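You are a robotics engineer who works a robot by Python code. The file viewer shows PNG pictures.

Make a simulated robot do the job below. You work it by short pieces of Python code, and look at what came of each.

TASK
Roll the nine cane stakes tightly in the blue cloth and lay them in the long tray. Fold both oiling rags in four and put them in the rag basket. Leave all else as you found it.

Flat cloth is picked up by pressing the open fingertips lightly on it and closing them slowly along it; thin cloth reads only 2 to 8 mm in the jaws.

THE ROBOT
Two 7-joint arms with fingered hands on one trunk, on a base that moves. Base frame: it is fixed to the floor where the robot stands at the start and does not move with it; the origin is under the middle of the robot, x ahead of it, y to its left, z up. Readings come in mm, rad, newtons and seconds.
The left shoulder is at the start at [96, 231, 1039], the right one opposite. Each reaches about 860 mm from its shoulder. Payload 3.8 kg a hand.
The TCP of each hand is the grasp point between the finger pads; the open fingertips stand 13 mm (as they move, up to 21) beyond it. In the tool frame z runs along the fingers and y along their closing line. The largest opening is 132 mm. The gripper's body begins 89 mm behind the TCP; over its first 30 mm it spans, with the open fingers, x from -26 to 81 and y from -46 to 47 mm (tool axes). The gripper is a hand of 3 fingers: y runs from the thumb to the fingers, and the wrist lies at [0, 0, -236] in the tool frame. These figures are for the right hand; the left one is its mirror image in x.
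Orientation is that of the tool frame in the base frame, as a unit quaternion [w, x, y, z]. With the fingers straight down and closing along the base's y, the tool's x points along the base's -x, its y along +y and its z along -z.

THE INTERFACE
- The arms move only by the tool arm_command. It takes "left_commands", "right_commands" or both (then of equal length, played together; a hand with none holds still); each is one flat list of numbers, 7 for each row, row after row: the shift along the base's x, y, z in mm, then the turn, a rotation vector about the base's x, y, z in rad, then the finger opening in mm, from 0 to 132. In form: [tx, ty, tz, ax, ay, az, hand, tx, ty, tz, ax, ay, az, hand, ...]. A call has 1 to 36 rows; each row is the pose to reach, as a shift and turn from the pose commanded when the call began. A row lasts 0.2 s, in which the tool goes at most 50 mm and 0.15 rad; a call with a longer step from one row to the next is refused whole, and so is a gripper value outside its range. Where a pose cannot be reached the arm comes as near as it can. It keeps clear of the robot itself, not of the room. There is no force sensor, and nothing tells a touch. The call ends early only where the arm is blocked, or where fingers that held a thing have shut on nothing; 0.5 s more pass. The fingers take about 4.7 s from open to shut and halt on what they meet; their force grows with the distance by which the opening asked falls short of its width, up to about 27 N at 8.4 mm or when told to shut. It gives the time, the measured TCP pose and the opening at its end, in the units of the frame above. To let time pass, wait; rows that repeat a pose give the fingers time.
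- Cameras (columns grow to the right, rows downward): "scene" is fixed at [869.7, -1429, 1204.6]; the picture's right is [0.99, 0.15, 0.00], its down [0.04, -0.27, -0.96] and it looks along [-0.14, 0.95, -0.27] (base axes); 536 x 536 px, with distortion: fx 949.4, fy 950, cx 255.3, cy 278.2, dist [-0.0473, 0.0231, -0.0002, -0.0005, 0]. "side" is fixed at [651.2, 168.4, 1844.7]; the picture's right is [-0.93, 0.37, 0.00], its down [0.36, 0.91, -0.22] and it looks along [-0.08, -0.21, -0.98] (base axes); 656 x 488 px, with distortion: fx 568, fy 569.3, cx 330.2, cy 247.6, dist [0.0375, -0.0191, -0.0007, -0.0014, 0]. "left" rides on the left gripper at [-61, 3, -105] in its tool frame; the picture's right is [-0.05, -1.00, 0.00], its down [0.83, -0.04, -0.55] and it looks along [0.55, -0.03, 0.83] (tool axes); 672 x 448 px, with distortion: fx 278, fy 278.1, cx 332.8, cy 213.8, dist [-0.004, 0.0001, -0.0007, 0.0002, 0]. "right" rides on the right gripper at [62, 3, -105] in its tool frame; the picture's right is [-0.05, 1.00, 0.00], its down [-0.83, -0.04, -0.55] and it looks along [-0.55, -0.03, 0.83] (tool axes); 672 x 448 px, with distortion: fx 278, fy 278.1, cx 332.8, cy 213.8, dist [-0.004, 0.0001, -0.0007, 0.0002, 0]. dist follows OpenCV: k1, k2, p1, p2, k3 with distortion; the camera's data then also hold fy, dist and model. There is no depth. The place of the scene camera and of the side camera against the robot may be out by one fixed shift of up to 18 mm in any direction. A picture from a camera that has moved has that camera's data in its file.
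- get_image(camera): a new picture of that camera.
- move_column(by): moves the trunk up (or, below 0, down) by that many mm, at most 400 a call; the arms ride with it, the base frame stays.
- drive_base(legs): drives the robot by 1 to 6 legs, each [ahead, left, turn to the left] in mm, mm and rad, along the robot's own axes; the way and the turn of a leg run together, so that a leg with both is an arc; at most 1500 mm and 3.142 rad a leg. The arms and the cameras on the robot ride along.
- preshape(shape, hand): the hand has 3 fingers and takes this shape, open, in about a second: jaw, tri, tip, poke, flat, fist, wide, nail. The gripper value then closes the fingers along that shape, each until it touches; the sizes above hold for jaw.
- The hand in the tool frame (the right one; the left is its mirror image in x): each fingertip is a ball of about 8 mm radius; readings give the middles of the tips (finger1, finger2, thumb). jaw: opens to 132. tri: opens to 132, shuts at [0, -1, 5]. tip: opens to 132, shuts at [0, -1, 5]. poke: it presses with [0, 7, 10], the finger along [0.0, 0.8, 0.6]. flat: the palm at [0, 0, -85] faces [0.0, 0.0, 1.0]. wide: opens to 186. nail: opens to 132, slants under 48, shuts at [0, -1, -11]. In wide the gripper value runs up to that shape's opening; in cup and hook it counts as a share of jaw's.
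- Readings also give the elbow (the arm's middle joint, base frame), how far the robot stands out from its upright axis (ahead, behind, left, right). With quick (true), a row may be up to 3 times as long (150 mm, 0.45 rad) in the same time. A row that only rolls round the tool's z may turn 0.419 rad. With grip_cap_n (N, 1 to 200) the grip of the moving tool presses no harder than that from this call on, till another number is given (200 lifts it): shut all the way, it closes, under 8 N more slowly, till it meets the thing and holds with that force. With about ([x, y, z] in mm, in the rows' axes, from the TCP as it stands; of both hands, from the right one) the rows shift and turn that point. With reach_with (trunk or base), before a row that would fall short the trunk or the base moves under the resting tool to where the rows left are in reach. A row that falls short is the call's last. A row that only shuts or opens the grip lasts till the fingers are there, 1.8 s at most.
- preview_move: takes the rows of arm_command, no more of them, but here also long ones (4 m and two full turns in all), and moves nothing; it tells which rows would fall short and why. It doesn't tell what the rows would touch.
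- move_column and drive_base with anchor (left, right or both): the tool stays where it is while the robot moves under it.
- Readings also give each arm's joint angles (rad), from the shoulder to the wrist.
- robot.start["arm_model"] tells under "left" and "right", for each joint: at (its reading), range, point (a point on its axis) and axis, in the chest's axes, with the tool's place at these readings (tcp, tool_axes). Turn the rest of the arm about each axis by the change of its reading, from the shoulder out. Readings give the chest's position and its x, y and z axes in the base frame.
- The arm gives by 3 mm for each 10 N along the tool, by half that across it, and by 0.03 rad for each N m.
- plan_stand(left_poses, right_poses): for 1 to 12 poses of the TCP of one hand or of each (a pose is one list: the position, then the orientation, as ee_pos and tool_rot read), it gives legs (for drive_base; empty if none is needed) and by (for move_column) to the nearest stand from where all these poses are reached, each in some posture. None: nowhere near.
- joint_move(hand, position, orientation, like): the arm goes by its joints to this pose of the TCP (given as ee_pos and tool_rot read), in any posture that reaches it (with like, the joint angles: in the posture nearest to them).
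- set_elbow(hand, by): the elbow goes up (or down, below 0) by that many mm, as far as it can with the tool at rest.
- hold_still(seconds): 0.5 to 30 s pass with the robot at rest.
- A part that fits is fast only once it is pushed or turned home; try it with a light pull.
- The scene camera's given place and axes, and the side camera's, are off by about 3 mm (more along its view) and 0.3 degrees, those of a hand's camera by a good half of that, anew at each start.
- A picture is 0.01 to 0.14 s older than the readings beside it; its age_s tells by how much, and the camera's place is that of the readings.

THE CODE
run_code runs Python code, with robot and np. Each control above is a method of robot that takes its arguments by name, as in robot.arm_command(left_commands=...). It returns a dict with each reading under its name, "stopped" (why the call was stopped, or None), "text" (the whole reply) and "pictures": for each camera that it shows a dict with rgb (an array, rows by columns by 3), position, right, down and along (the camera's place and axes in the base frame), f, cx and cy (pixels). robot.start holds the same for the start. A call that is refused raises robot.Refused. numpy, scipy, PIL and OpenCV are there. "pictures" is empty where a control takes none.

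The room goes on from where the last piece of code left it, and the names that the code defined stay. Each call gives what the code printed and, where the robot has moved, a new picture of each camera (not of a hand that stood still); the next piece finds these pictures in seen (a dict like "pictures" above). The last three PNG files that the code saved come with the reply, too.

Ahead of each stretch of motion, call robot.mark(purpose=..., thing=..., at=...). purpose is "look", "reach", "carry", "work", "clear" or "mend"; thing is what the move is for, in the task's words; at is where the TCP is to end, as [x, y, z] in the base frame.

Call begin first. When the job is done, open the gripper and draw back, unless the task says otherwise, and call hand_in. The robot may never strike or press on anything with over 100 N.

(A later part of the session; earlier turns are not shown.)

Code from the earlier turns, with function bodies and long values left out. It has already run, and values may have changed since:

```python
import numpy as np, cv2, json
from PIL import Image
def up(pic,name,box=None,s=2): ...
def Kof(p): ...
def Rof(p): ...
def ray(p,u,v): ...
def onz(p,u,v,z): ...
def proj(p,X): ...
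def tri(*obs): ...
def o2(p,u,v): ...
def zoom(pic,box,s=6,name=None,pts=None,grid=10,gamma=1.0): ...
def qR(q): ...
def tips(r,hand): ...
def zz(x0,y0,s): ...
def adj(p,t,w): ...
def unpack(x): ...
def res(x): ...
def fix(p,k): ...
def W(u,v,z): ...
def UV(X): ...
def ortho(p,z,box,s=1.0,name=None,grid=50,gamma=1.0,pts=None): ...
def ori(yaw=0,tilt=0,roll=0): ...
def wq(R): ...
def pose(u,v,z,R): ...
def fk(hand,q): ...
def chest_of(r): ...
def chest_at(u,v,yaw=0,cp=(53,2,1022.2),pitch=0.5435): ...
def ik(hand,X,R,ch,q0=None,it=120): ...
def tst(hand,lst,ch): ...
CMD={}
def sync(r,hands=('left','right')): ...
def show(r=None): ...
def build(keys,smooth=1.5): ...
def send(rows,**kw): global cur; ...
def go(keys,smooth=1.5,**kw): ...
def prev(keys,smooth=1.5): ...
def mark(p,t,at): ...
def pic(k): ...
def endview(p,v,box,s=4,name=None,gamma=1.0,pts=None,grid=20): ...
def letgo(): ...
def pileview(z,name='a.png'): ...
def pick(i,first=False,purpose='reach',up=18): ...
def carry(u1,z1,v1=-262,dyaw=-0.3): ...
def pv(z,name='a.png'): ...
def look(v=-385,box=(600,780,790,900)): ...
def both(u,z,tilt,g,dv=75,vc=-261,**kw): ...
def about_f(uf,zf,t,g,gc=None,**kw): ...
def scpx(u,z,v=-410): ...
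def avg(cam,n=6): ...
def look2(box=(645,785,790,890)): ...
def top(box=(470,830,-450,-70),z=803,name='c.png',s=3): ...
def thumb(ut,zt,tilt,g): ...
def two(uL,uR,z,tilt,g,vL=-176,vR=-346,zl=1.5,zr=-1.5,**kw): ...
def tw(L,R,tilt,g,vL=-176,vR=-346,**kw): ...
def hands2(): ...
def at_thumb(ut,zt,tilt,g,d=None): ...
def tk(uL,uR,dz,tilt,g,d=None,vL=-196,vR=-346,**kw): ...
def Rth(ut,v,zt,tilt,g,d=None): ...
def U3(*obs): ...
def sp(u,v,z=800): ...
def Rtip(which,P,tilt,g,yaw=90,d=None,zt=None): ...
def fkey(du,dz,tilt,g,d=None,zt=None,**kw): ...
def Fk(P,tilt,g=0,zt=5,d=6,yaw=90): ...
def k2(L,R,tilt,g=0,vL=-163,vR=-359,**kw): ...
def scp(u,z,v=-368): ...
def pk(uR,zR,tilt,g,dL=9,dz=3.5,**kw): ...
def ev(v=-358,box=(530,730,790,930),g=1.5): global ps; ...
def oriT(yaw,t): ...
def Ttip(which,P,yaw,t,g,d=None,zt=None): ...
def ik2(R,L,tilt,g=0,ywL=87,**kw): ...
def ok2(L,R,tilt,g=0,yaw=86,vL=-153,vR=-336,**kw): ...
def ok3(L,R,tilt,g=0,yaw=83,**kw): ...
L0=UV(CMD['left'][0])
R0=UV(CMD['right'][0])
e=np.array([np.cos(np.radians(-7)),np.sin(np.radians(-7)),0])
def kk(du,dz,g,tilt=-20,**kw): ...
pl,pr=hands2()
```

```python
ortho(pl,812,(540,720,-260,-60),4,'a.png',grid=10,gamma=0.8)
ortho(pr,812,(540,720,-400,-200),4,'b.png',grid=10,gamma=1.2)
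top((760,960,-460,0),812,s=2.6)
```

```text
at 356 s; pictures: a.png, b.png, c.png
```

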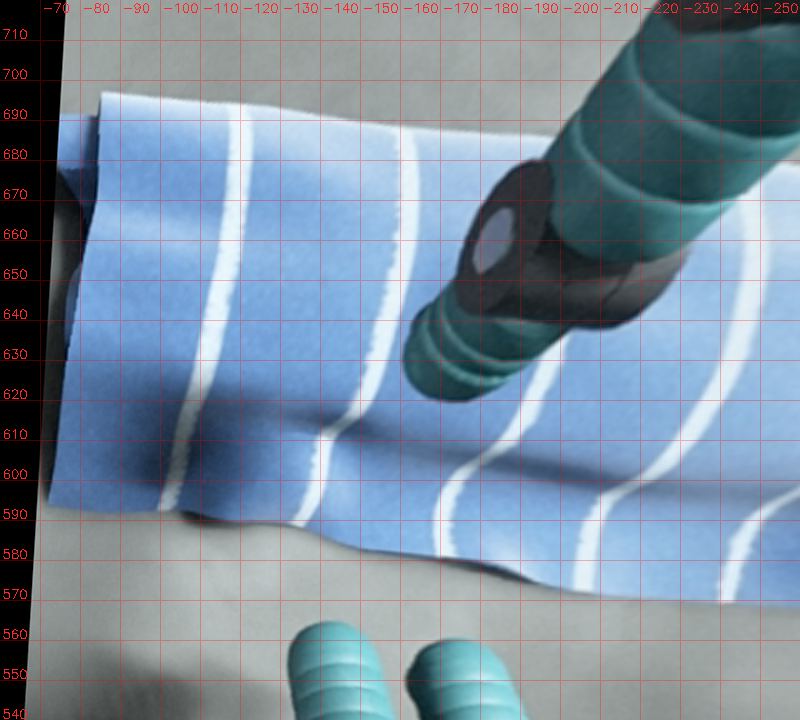

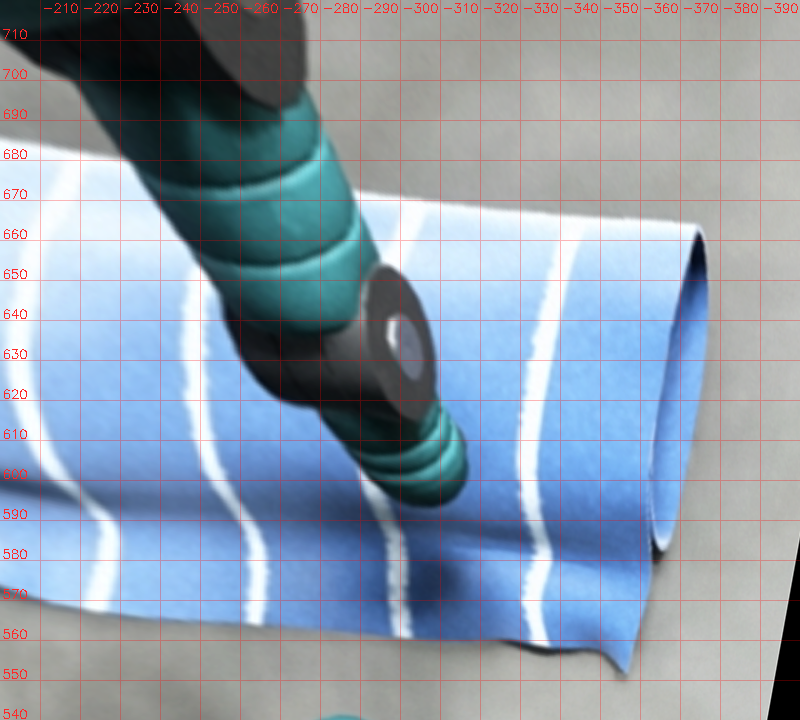

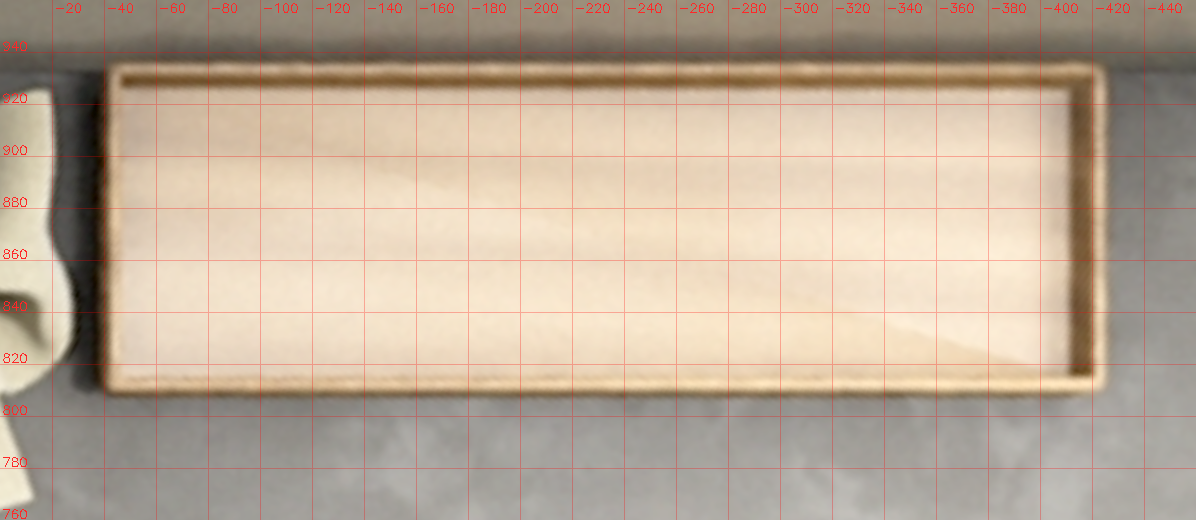

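```python
CL=np.array([649.5,-156,0]);CR=np.array([628.5,-312,0])
def bk(zL,zR,g,du=0,tilt=0,yaw=83,**kw): return dict(L=(tuple(CL+e*du+[0,0,zL]),ori(yaw,tilt),g),R=(tuple(CR+e*du+[0,0,zR]),ori(yaw,tilt),g),**kw)
mark('reach','stakes rolled in the blue cloth',(639,-234,813))
r=go([bk(850,846,86,n=9),bk(815,811.5,86,n=4)],smooth=2)
show()
pl,pr=hands2()
ev(-365,(540,720,785,880),1.4)
```

```text
left uvz [ 650.5 -157.2  815.7] w 83.5 zax [ 0.  0. -1.] yax [-0.99  0.12 -0.  ] tips [[-12.4, 50.4, 4.3], [12.6, 51.3, 5.2], [-0.2, -51.9, 4.2]] q [ 2.44  0.9  -1.92  1.62 -1.17  1.19  0.94] elb [ 488.   74. 1153.]
right uvz [ 628.6 -311.5  812.2] w 83.5 zax [ 0.  0. -1.] yax [-0.99  0.12 -0.  ] tips [[12.2, 50.8, 5.2], [-11.3, 50.7, 5.1], [-0.2, -52.0, 3.0]] q [ 2.13  0.88 -1.45  1.67  1.7  -1.46 -1.77] elb [ 507. -584. 1077.]
t 359.5 stopped None
at 360 s; pictures: scene, right, left, side, b.png, a.png
```

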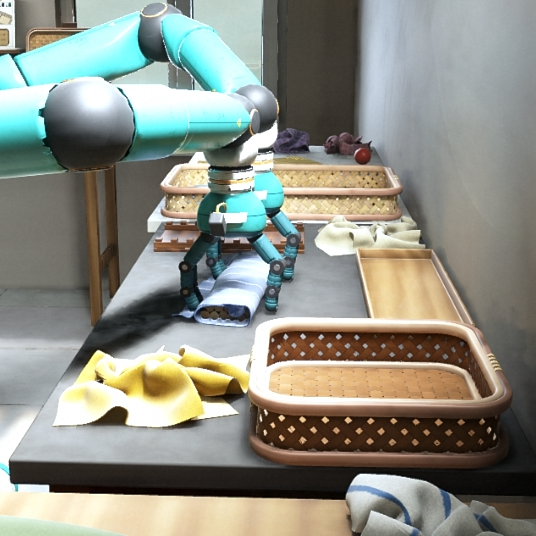

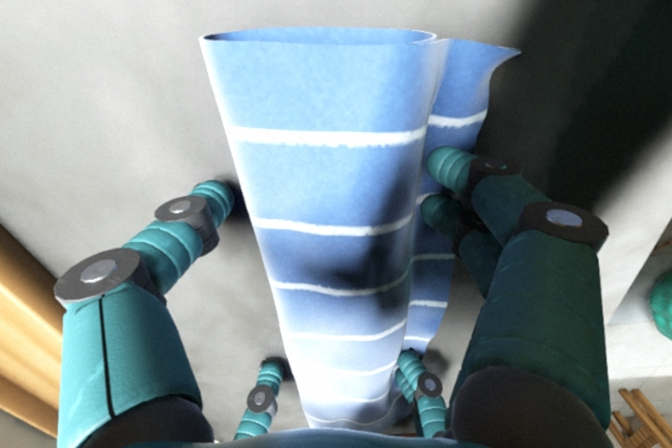

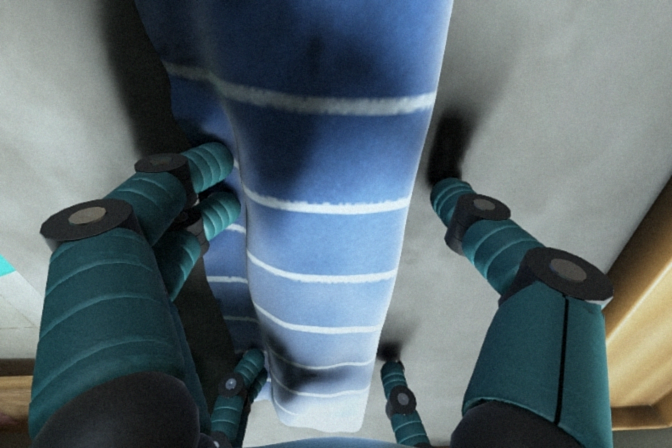

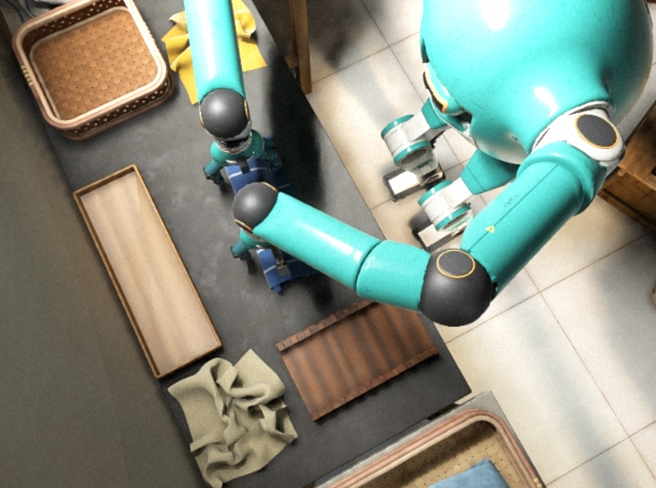

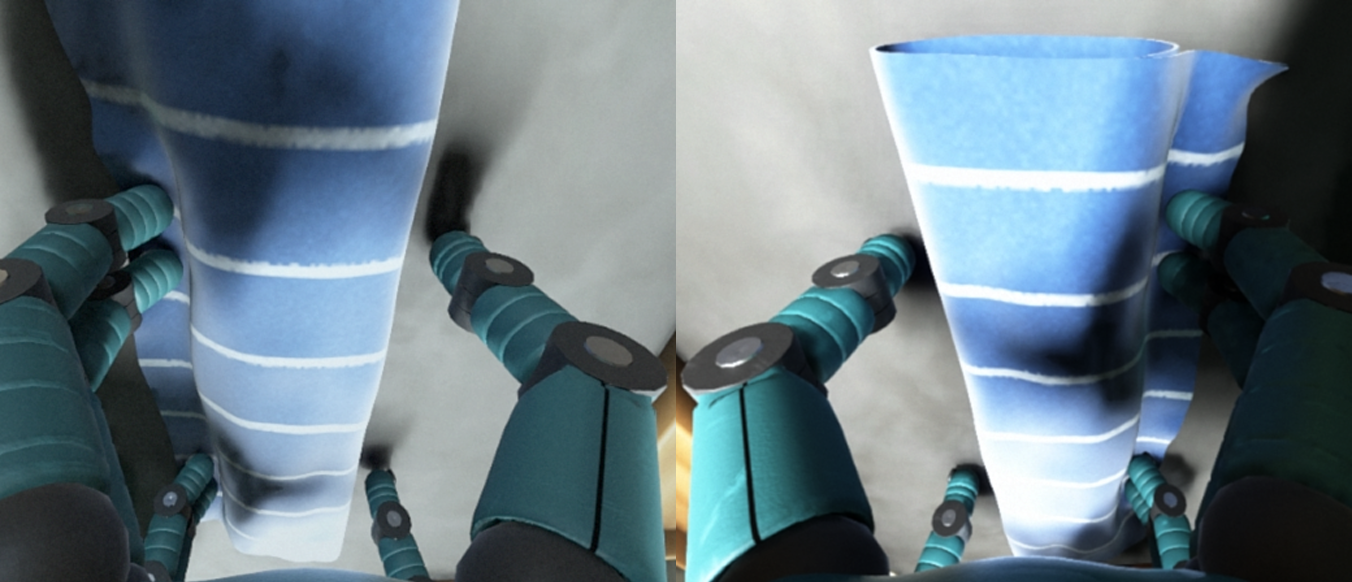

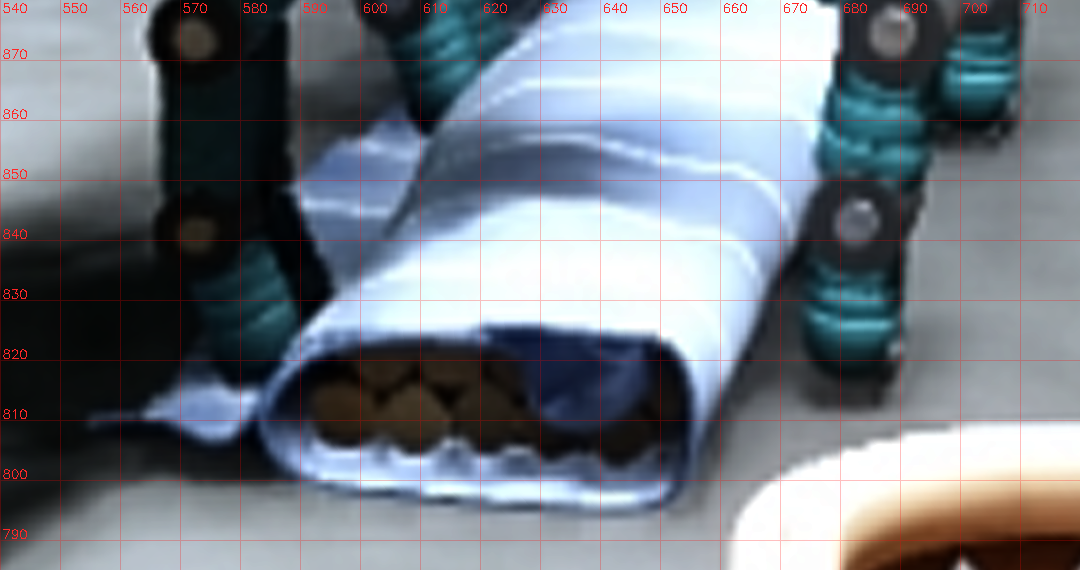

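```python
mark('work','stakes rolled in the blue cloth (squeeze tight)',(639,-234,812))
r=go([bk(813.5,810.5,76,du=-1,tilt=1.5,n=2),bk(813.5,810.5,56,du=-1,tilt=1.5,n=8)],grip_cap_n=14)
show()
pl,pr=hands2()
ev(-365,(540,720,785,880),1.4)
```

```text
left uvz [ 648.2 -156.7  815.3] w 58.0 zax [-0.02  0.   -1.  ] yax [-0.99  0.12  0.02] tips [[-11.8, 37.3, 6.1], [12.5, 36.9, 4.6], [0.4, -38.0, 3.8]] q [ 2.43  0.9  -1.91  1.59 -1.14  1.21  0.91] elb [ 489.   72. 1150.]
right uvz [ 626.8 -311.4  811.6] w 56.2 zax [-0.03  0.   -1.  ] yax [-0.99  0.12  0.03] tips [[11.4, 36.2, 4.5], [-12.3, 36.3, 6.3], [-0.7, -36.9, 4.2]] q [ 2.13  0.88 -1.45  1.65  1.72 -1.47 -1.79] elb [ 508. -582. 1074.]
t 365.2 stopped None
at 365 s; pictures: scene, right, left, side, b.png, a.png
```

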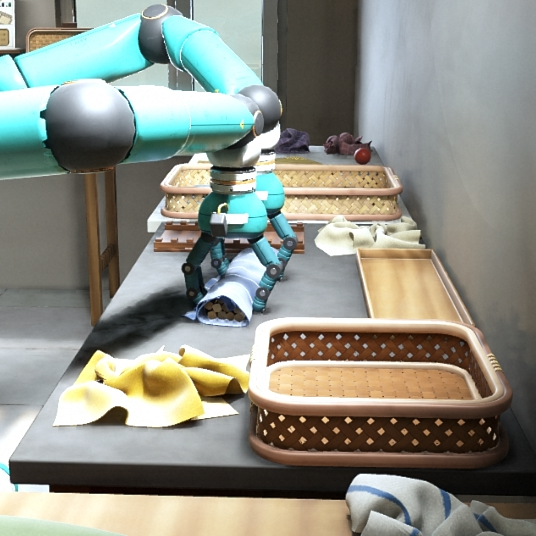

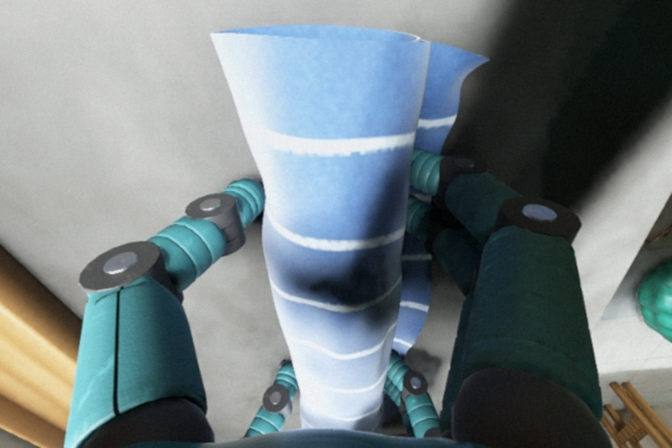

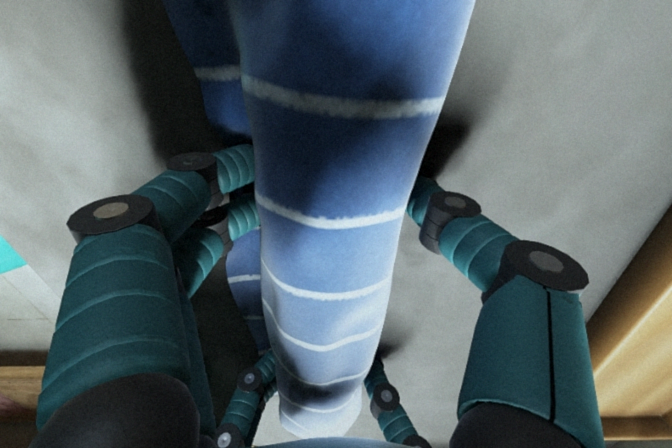

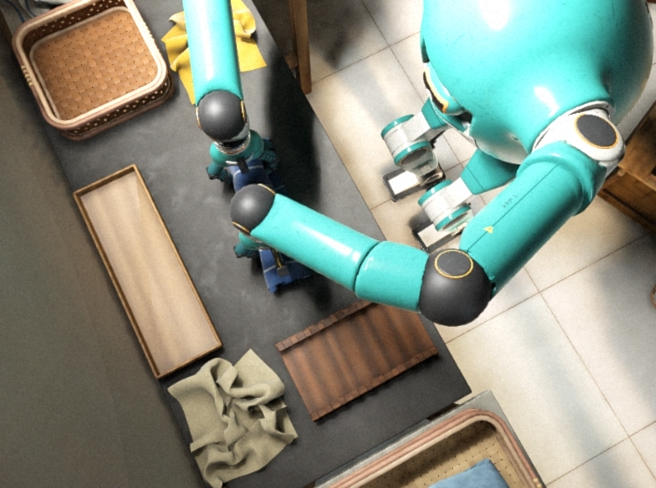

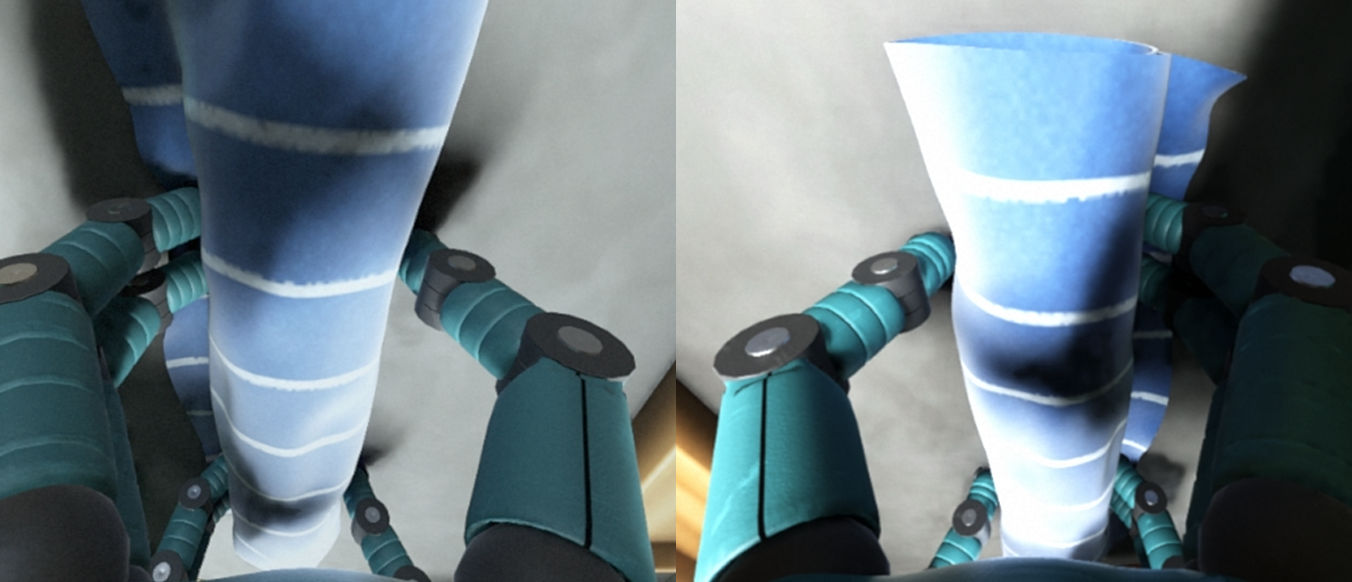

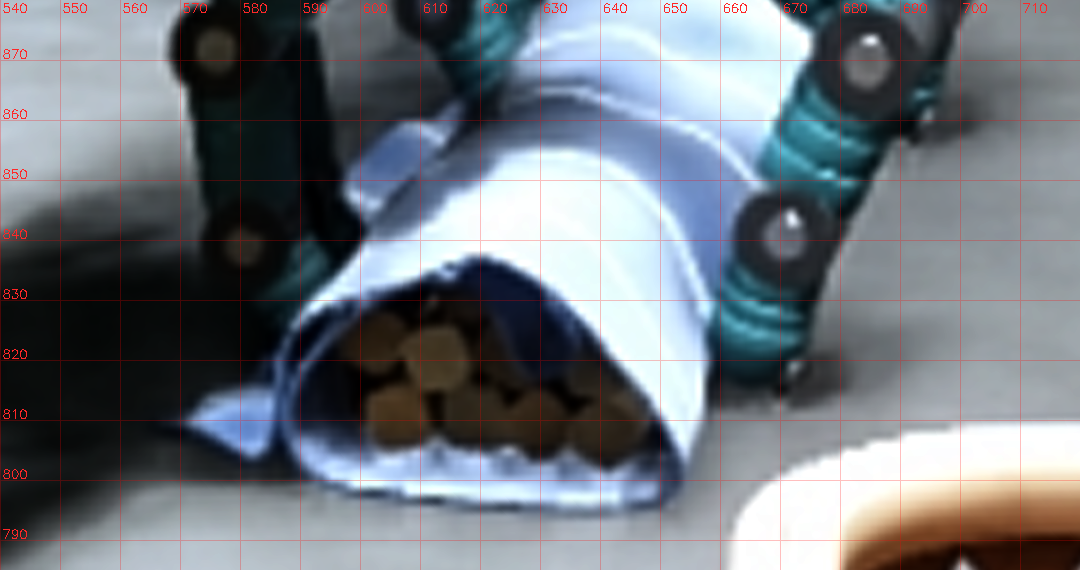

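```python
r=go([bk(814,810.8,42,du=-1,tilt=1.5,n=6)],grip_cap_n=14)
show()
pl,pr=hands2()
ev(-365,(540,720,785,880),1.2)
```

```text
left uvz [ 648.6 -156.5  815.2] w 45.0 zax [-0.03  0.   -1.  ] yax [-0.99  0.12  0.03] tips [[-12.2, 31.1, 5.4], [12.6, 31.3, 5.2], [0.0, -29.4, 4.3]] q [ 2.42  0.89 -1.91  1.58 -1.13  1.22  0.91] elb [ 490.   71. 1149.]
right uvz [ 627.  -311.3  811.7] w 45.0 zax [-0.02  0.   -1.  ] yax [-0.99  0.12  0.02] tips [[12.2, 29.5, 4.6], [-12.6, 32.6, 4.5], [0.7, -29.8, 4.6]] q [ 2.13  0.88 -1.45  1.65  1.72 -1.47 -1.78] elb [ 508. -582. 1075.]
t 367.9 stopped None
at 369 s; pictures: scene, right, left, side, b.png, a.png
```

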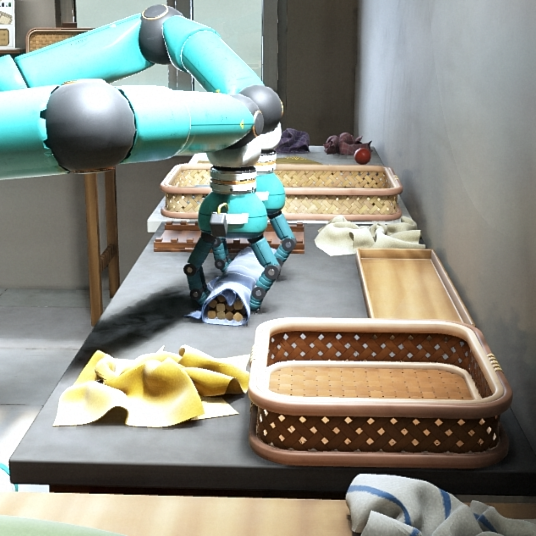

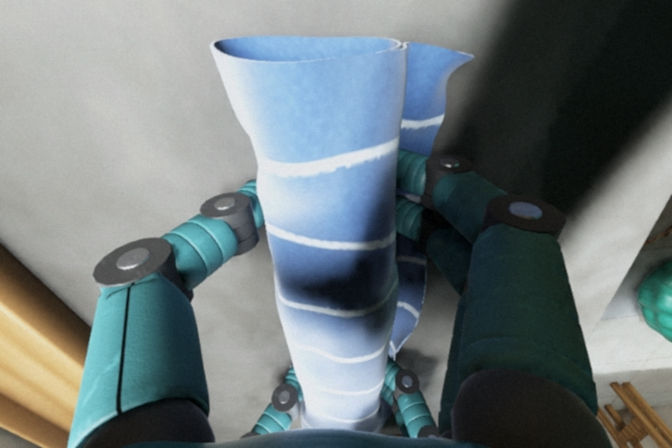

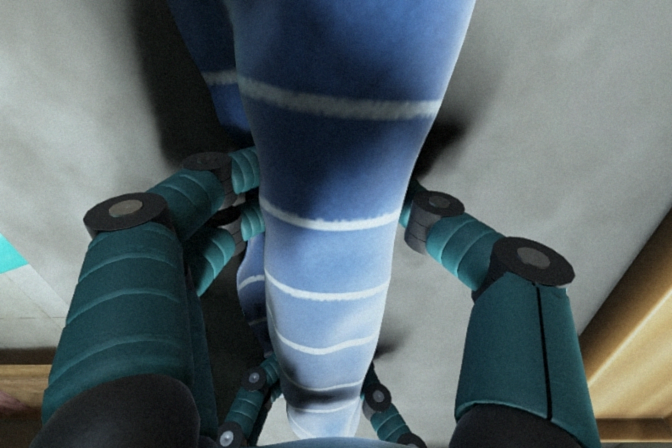

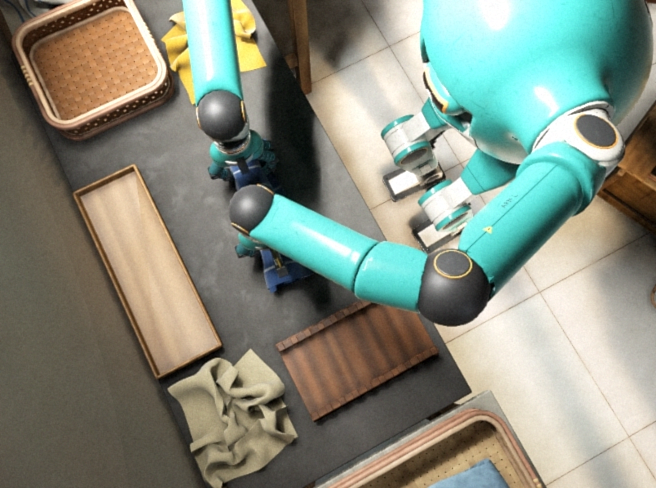

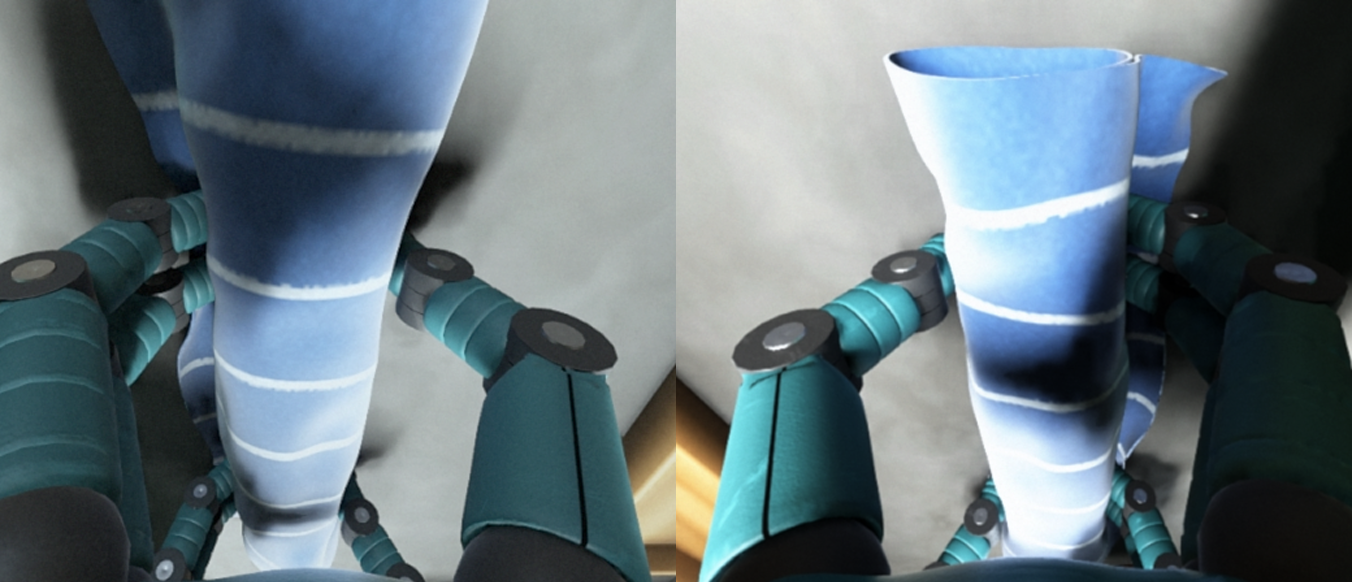

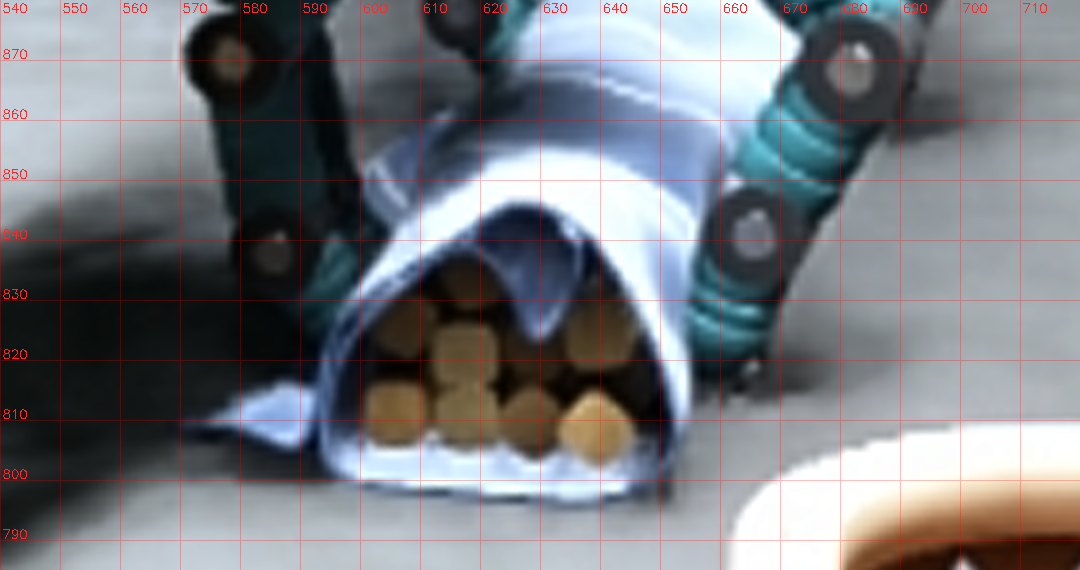

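```python
C0=(CL+CR)/2-e; half=np.linalg.norm((CL-CR)[:2])/2;print(C0,half,np.degrees(np.arctan2(-(CL-CR)[0],(CL-CR)[1])))
def ck(u,v,z,yawd,tilt,g,dzL=1.6,**kw):
    a=np.radians(yawd); ax=np.array([-np.sin(a),np.cos(a),0])
    c=np.array([u,v,z]); R_=oriT(90+yawd+0.66,tilt)
    return dict(L=(tuple(c+ax*half+[0,0,dzL]),R_,g),R=(tuple(c-ax*half-[0,0,dzL]),R_,g),**kw)
k0=ck(C0[0],C0[1],812.4,-7.66,1.5,42);print(k0['L'][0],k0['R'][0],UV(CMD['left'][0]),UV(CMD['right'][0]),np.degrees((k0['L'][1]*CMD['left'][1].inv()).magnitude()))
mark('carry','stakes rolled in the blue cloth',(865,-229,818))
r=go([ck(C0[0],C0[1],820,-7.66,1.5,34,n=2.5),ck(C0[0]+3,C0[1],845,-7,1,34,n=3),ck(C0[0]+30,-230,872,-0.3,0,34,n=4)],grip_cap_n=12)
show()
pl,pr=hands2()
ev(-372,(580,760,785,920),1.2)
```

```text
[ 638.00745385 -233.87813066    0.        ] 78.70355773406943 -7.666804261814177
(np.float64(648.4981907461364), np.float64(-155.87688426051727), np.float64(814.0)) (np.float64(627.5167169505809), np.float64(-311.87937705267245), np.float64(810.8)) [ 648.50745385 -155.87813066  814.        ] [ 627.50745385 -311.87813066  810.8       ] 0.18314040788929756
left uvz [ 668.6 -152.4  873.8] w 34.2 zax [ 0.  0. -1.] yax [-1.   -0.01 -0.  ] tips [[-12.1, 25.4, 5.0], [12.4, 25.6, 5.5], [-0.1, -26.7, 3.9]] q [ 2.52  0.91 -1.91  1.51 -1.07  1.3   0.96] elb [ 479.   70. 1176.]
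right uvz [ 667.4 -308.6  870.8] w 34.2 zax [ 0.  0. -1.] yax [-1. -0. -0.] tips [[11.9, 25.1, 4.5], [-12.1, 25.0, 4.7], [0.1, -25.8, 4.6]] q [ 2.22  0.84 -1.42  1.46  1.78 -1.57 -2.04] elb [ 509. -563. 1101.]
t 371.4 stopped None
at 371 s; pictures: scene, right, left, side, b.png, a.png
```

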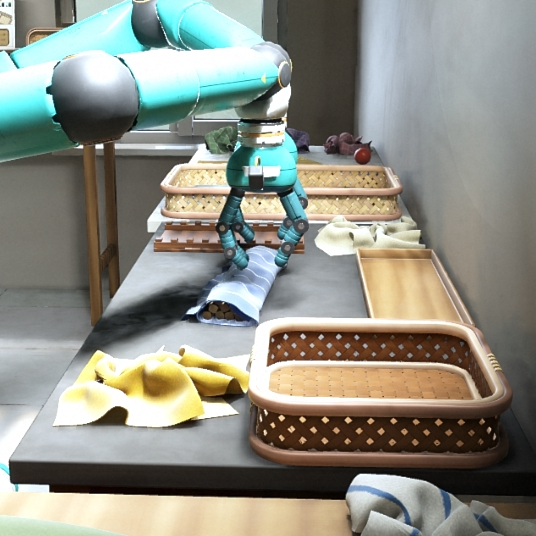

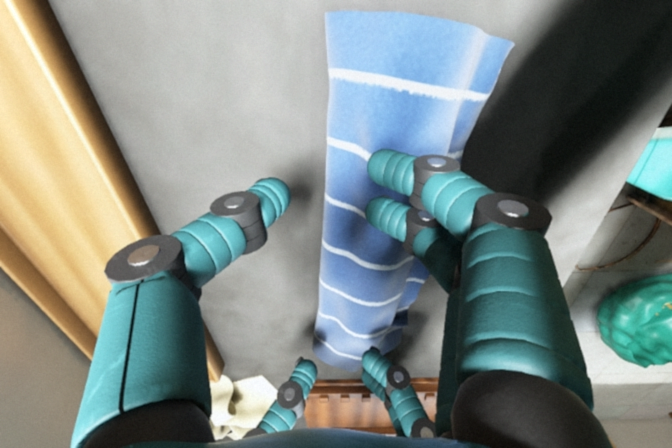

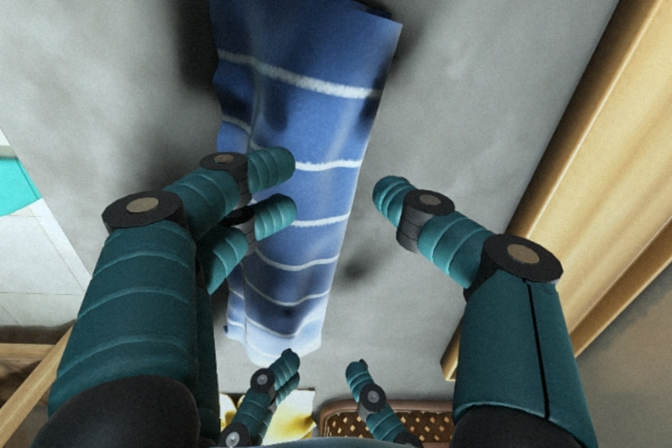

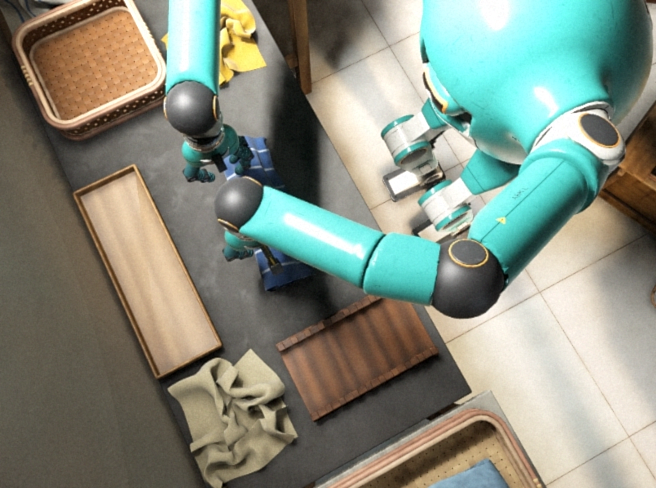

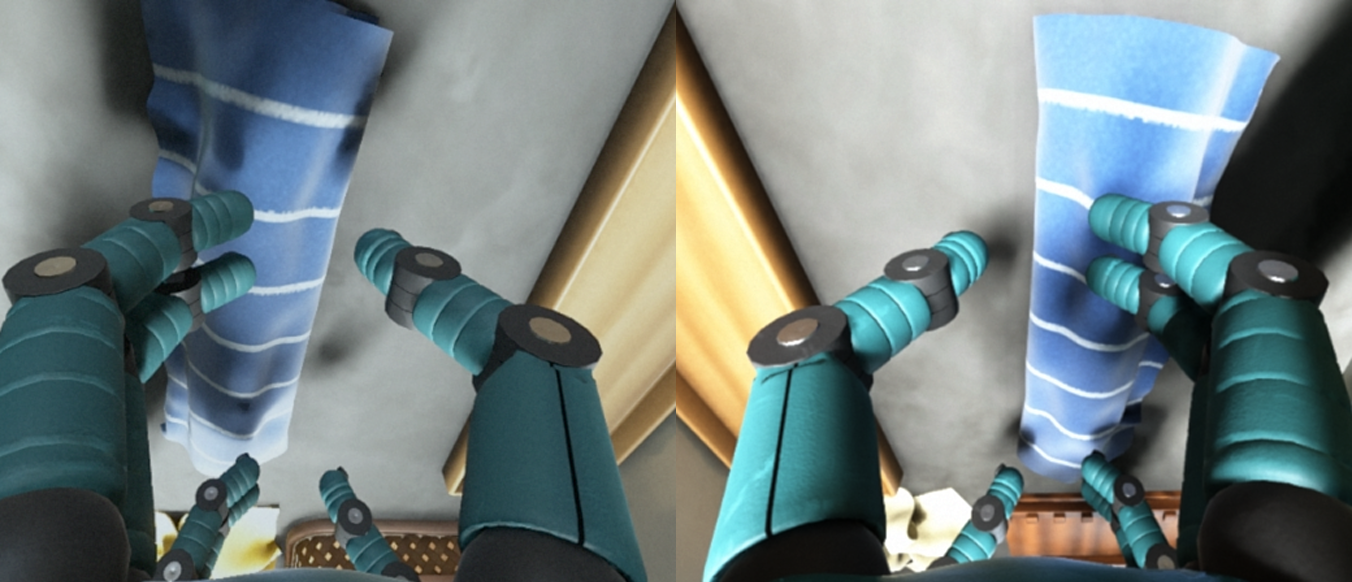

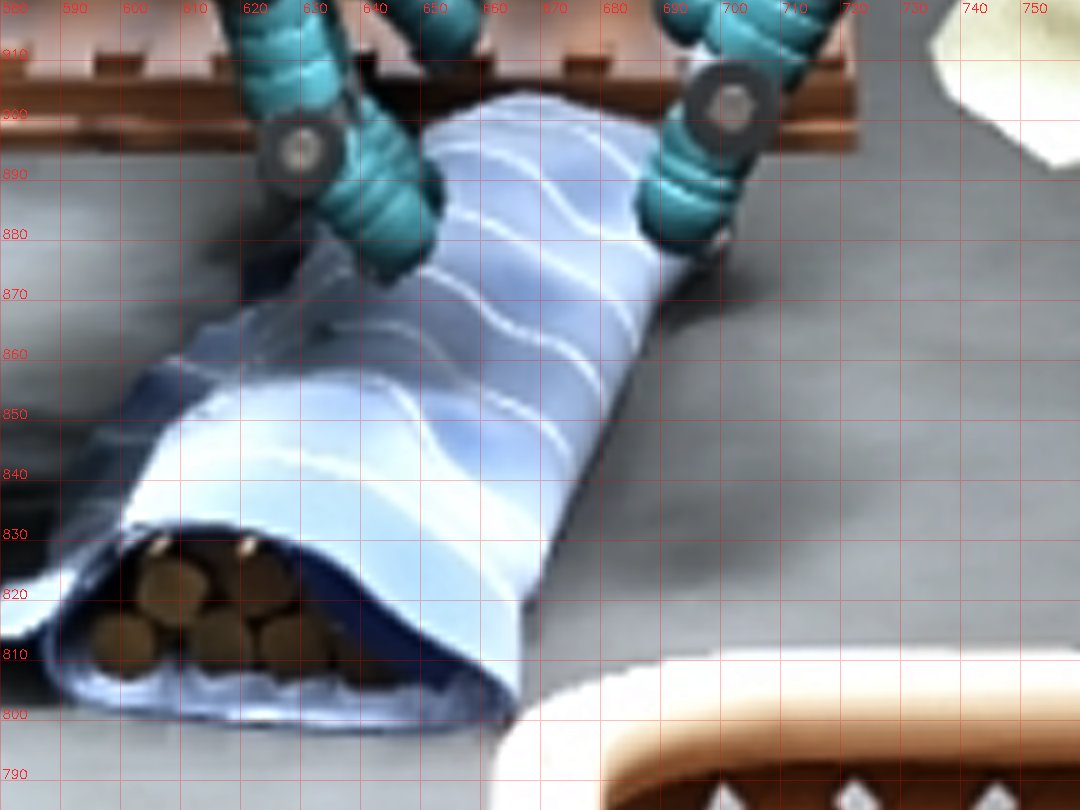

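```python
top((520,760,-420,-40),812,s=3)
ev(-362,(540,720,785,880),1.0)
ortho(pl,812,(540,720,-260,-60),4,'a1.png',grid=10,gamma=0.8)
A=ortho(pl,812,(540,720,-240,-60),3.5,None,grid=10,gamma=0.7);B=ortho(pr,812,(540,720,-400,-220),3.5,None,grid=10,gamma=1.2)
Image.fromarray(np.hstack([A,B])).save('b.png')
top((520,760,-420,-40),812,s=3)
ev(-362,(540,720,785,880),0.8)
```

```text
at 371 s; pictures: b.png, c.png, a.png
```

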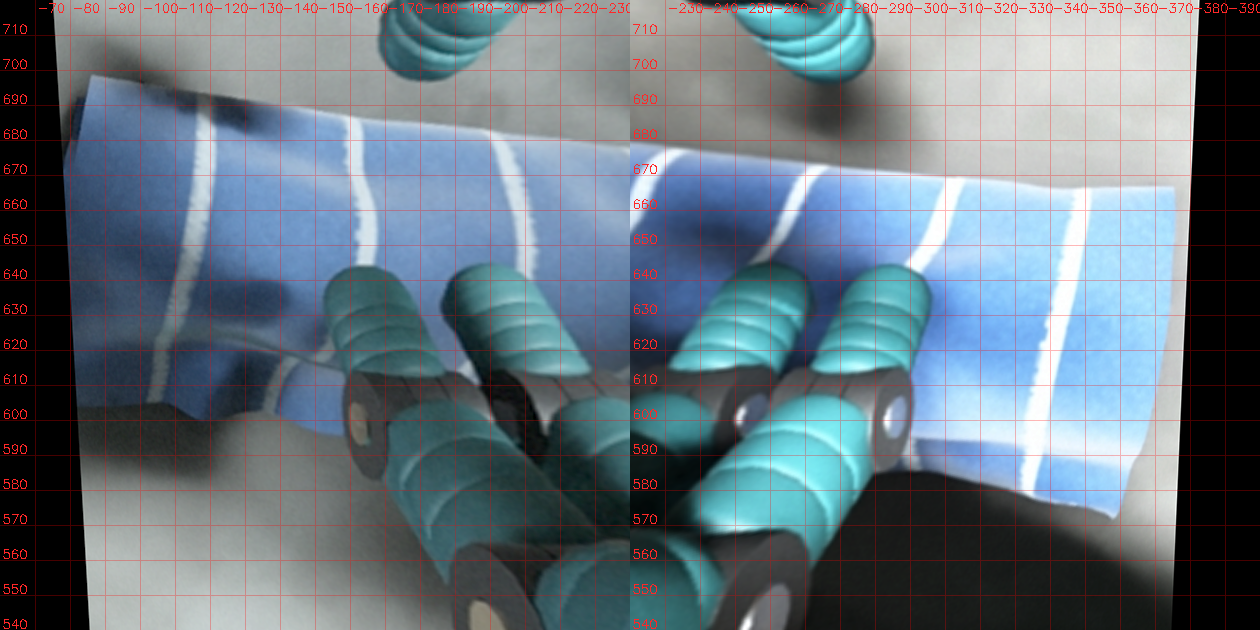

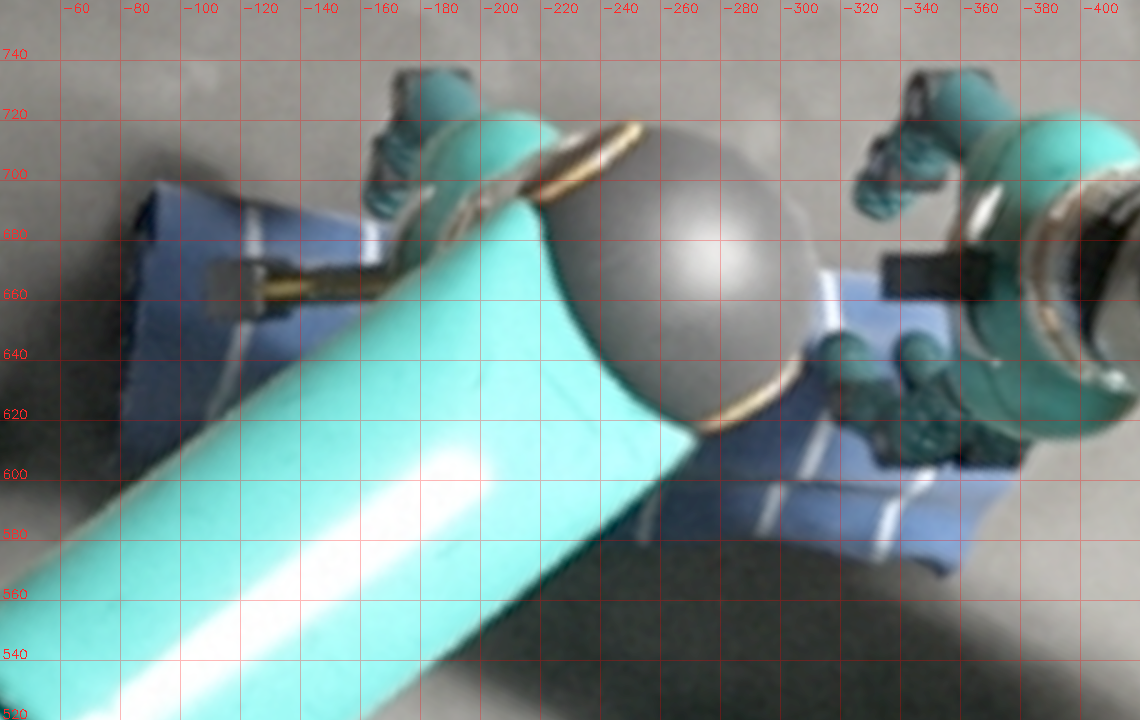

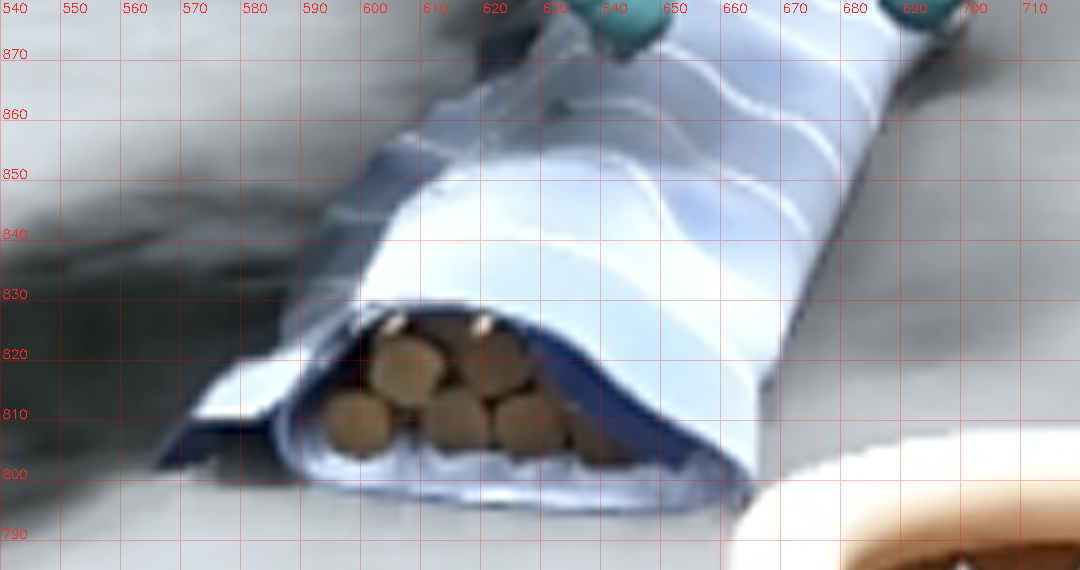

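```python
FL=np.array([607.,-151,809.0]);FR=np.array([586.5,-307,805.5])
def fk2(du,dz,t,g,**kw): return dict(L=Ttip('f',FL+e*du+[0,0,dz],83,t,g),R=Ttip('f',FR+e*du+[0,0,dz],83,t,g),**kw)
mark('mend','stakes rolled in the blue cloth (grip again)',(640,-234,813))
r=go([fk2(0,36,1,80,n=8.5),fk2(0,0.5,1.2,80,n=4),fk2(7,0,1.5,64,n=4),fk2(10,0,1.5,44,n=6)],smooth=2,grip_cap_n=14)
show()
pl,pr=hands2()
ev(-365,(540,720,785,880),1.0)
```

```text
left uvz [ 649.1 -157.2  815.1] w 46.1 zax [-0.02  0.   -1.  ] yax [-0.99  0.13  0.02] tips [[-12.4, 27.8, 4.8], [12.3, 29.5, 5.3], [0.3, -33.0, 4.1]] q [ 2.42  0.9  -1.92  1.6  -1.15  1.2   0.91] elb [ 490.   73. 1151.]
right uvz [ 627.3 -311.9  811.6] w 45.4 zax [-0.02  0.01 -1.  ] yax [-0.99  0.12  0.02] tips [[11.9, 31.1, 5.1], [-12.3, 30.4, 5.6], [0.5, -32.6, 3.1]] q [ 2.12  0.88 -1.45  1.65  1.72 -1.47 -1.79] elb [ 508. -583. 1075.]
t 377.9 stopped None
at 379 s; pictures: scene, right, left, side, b.png, a.png
```

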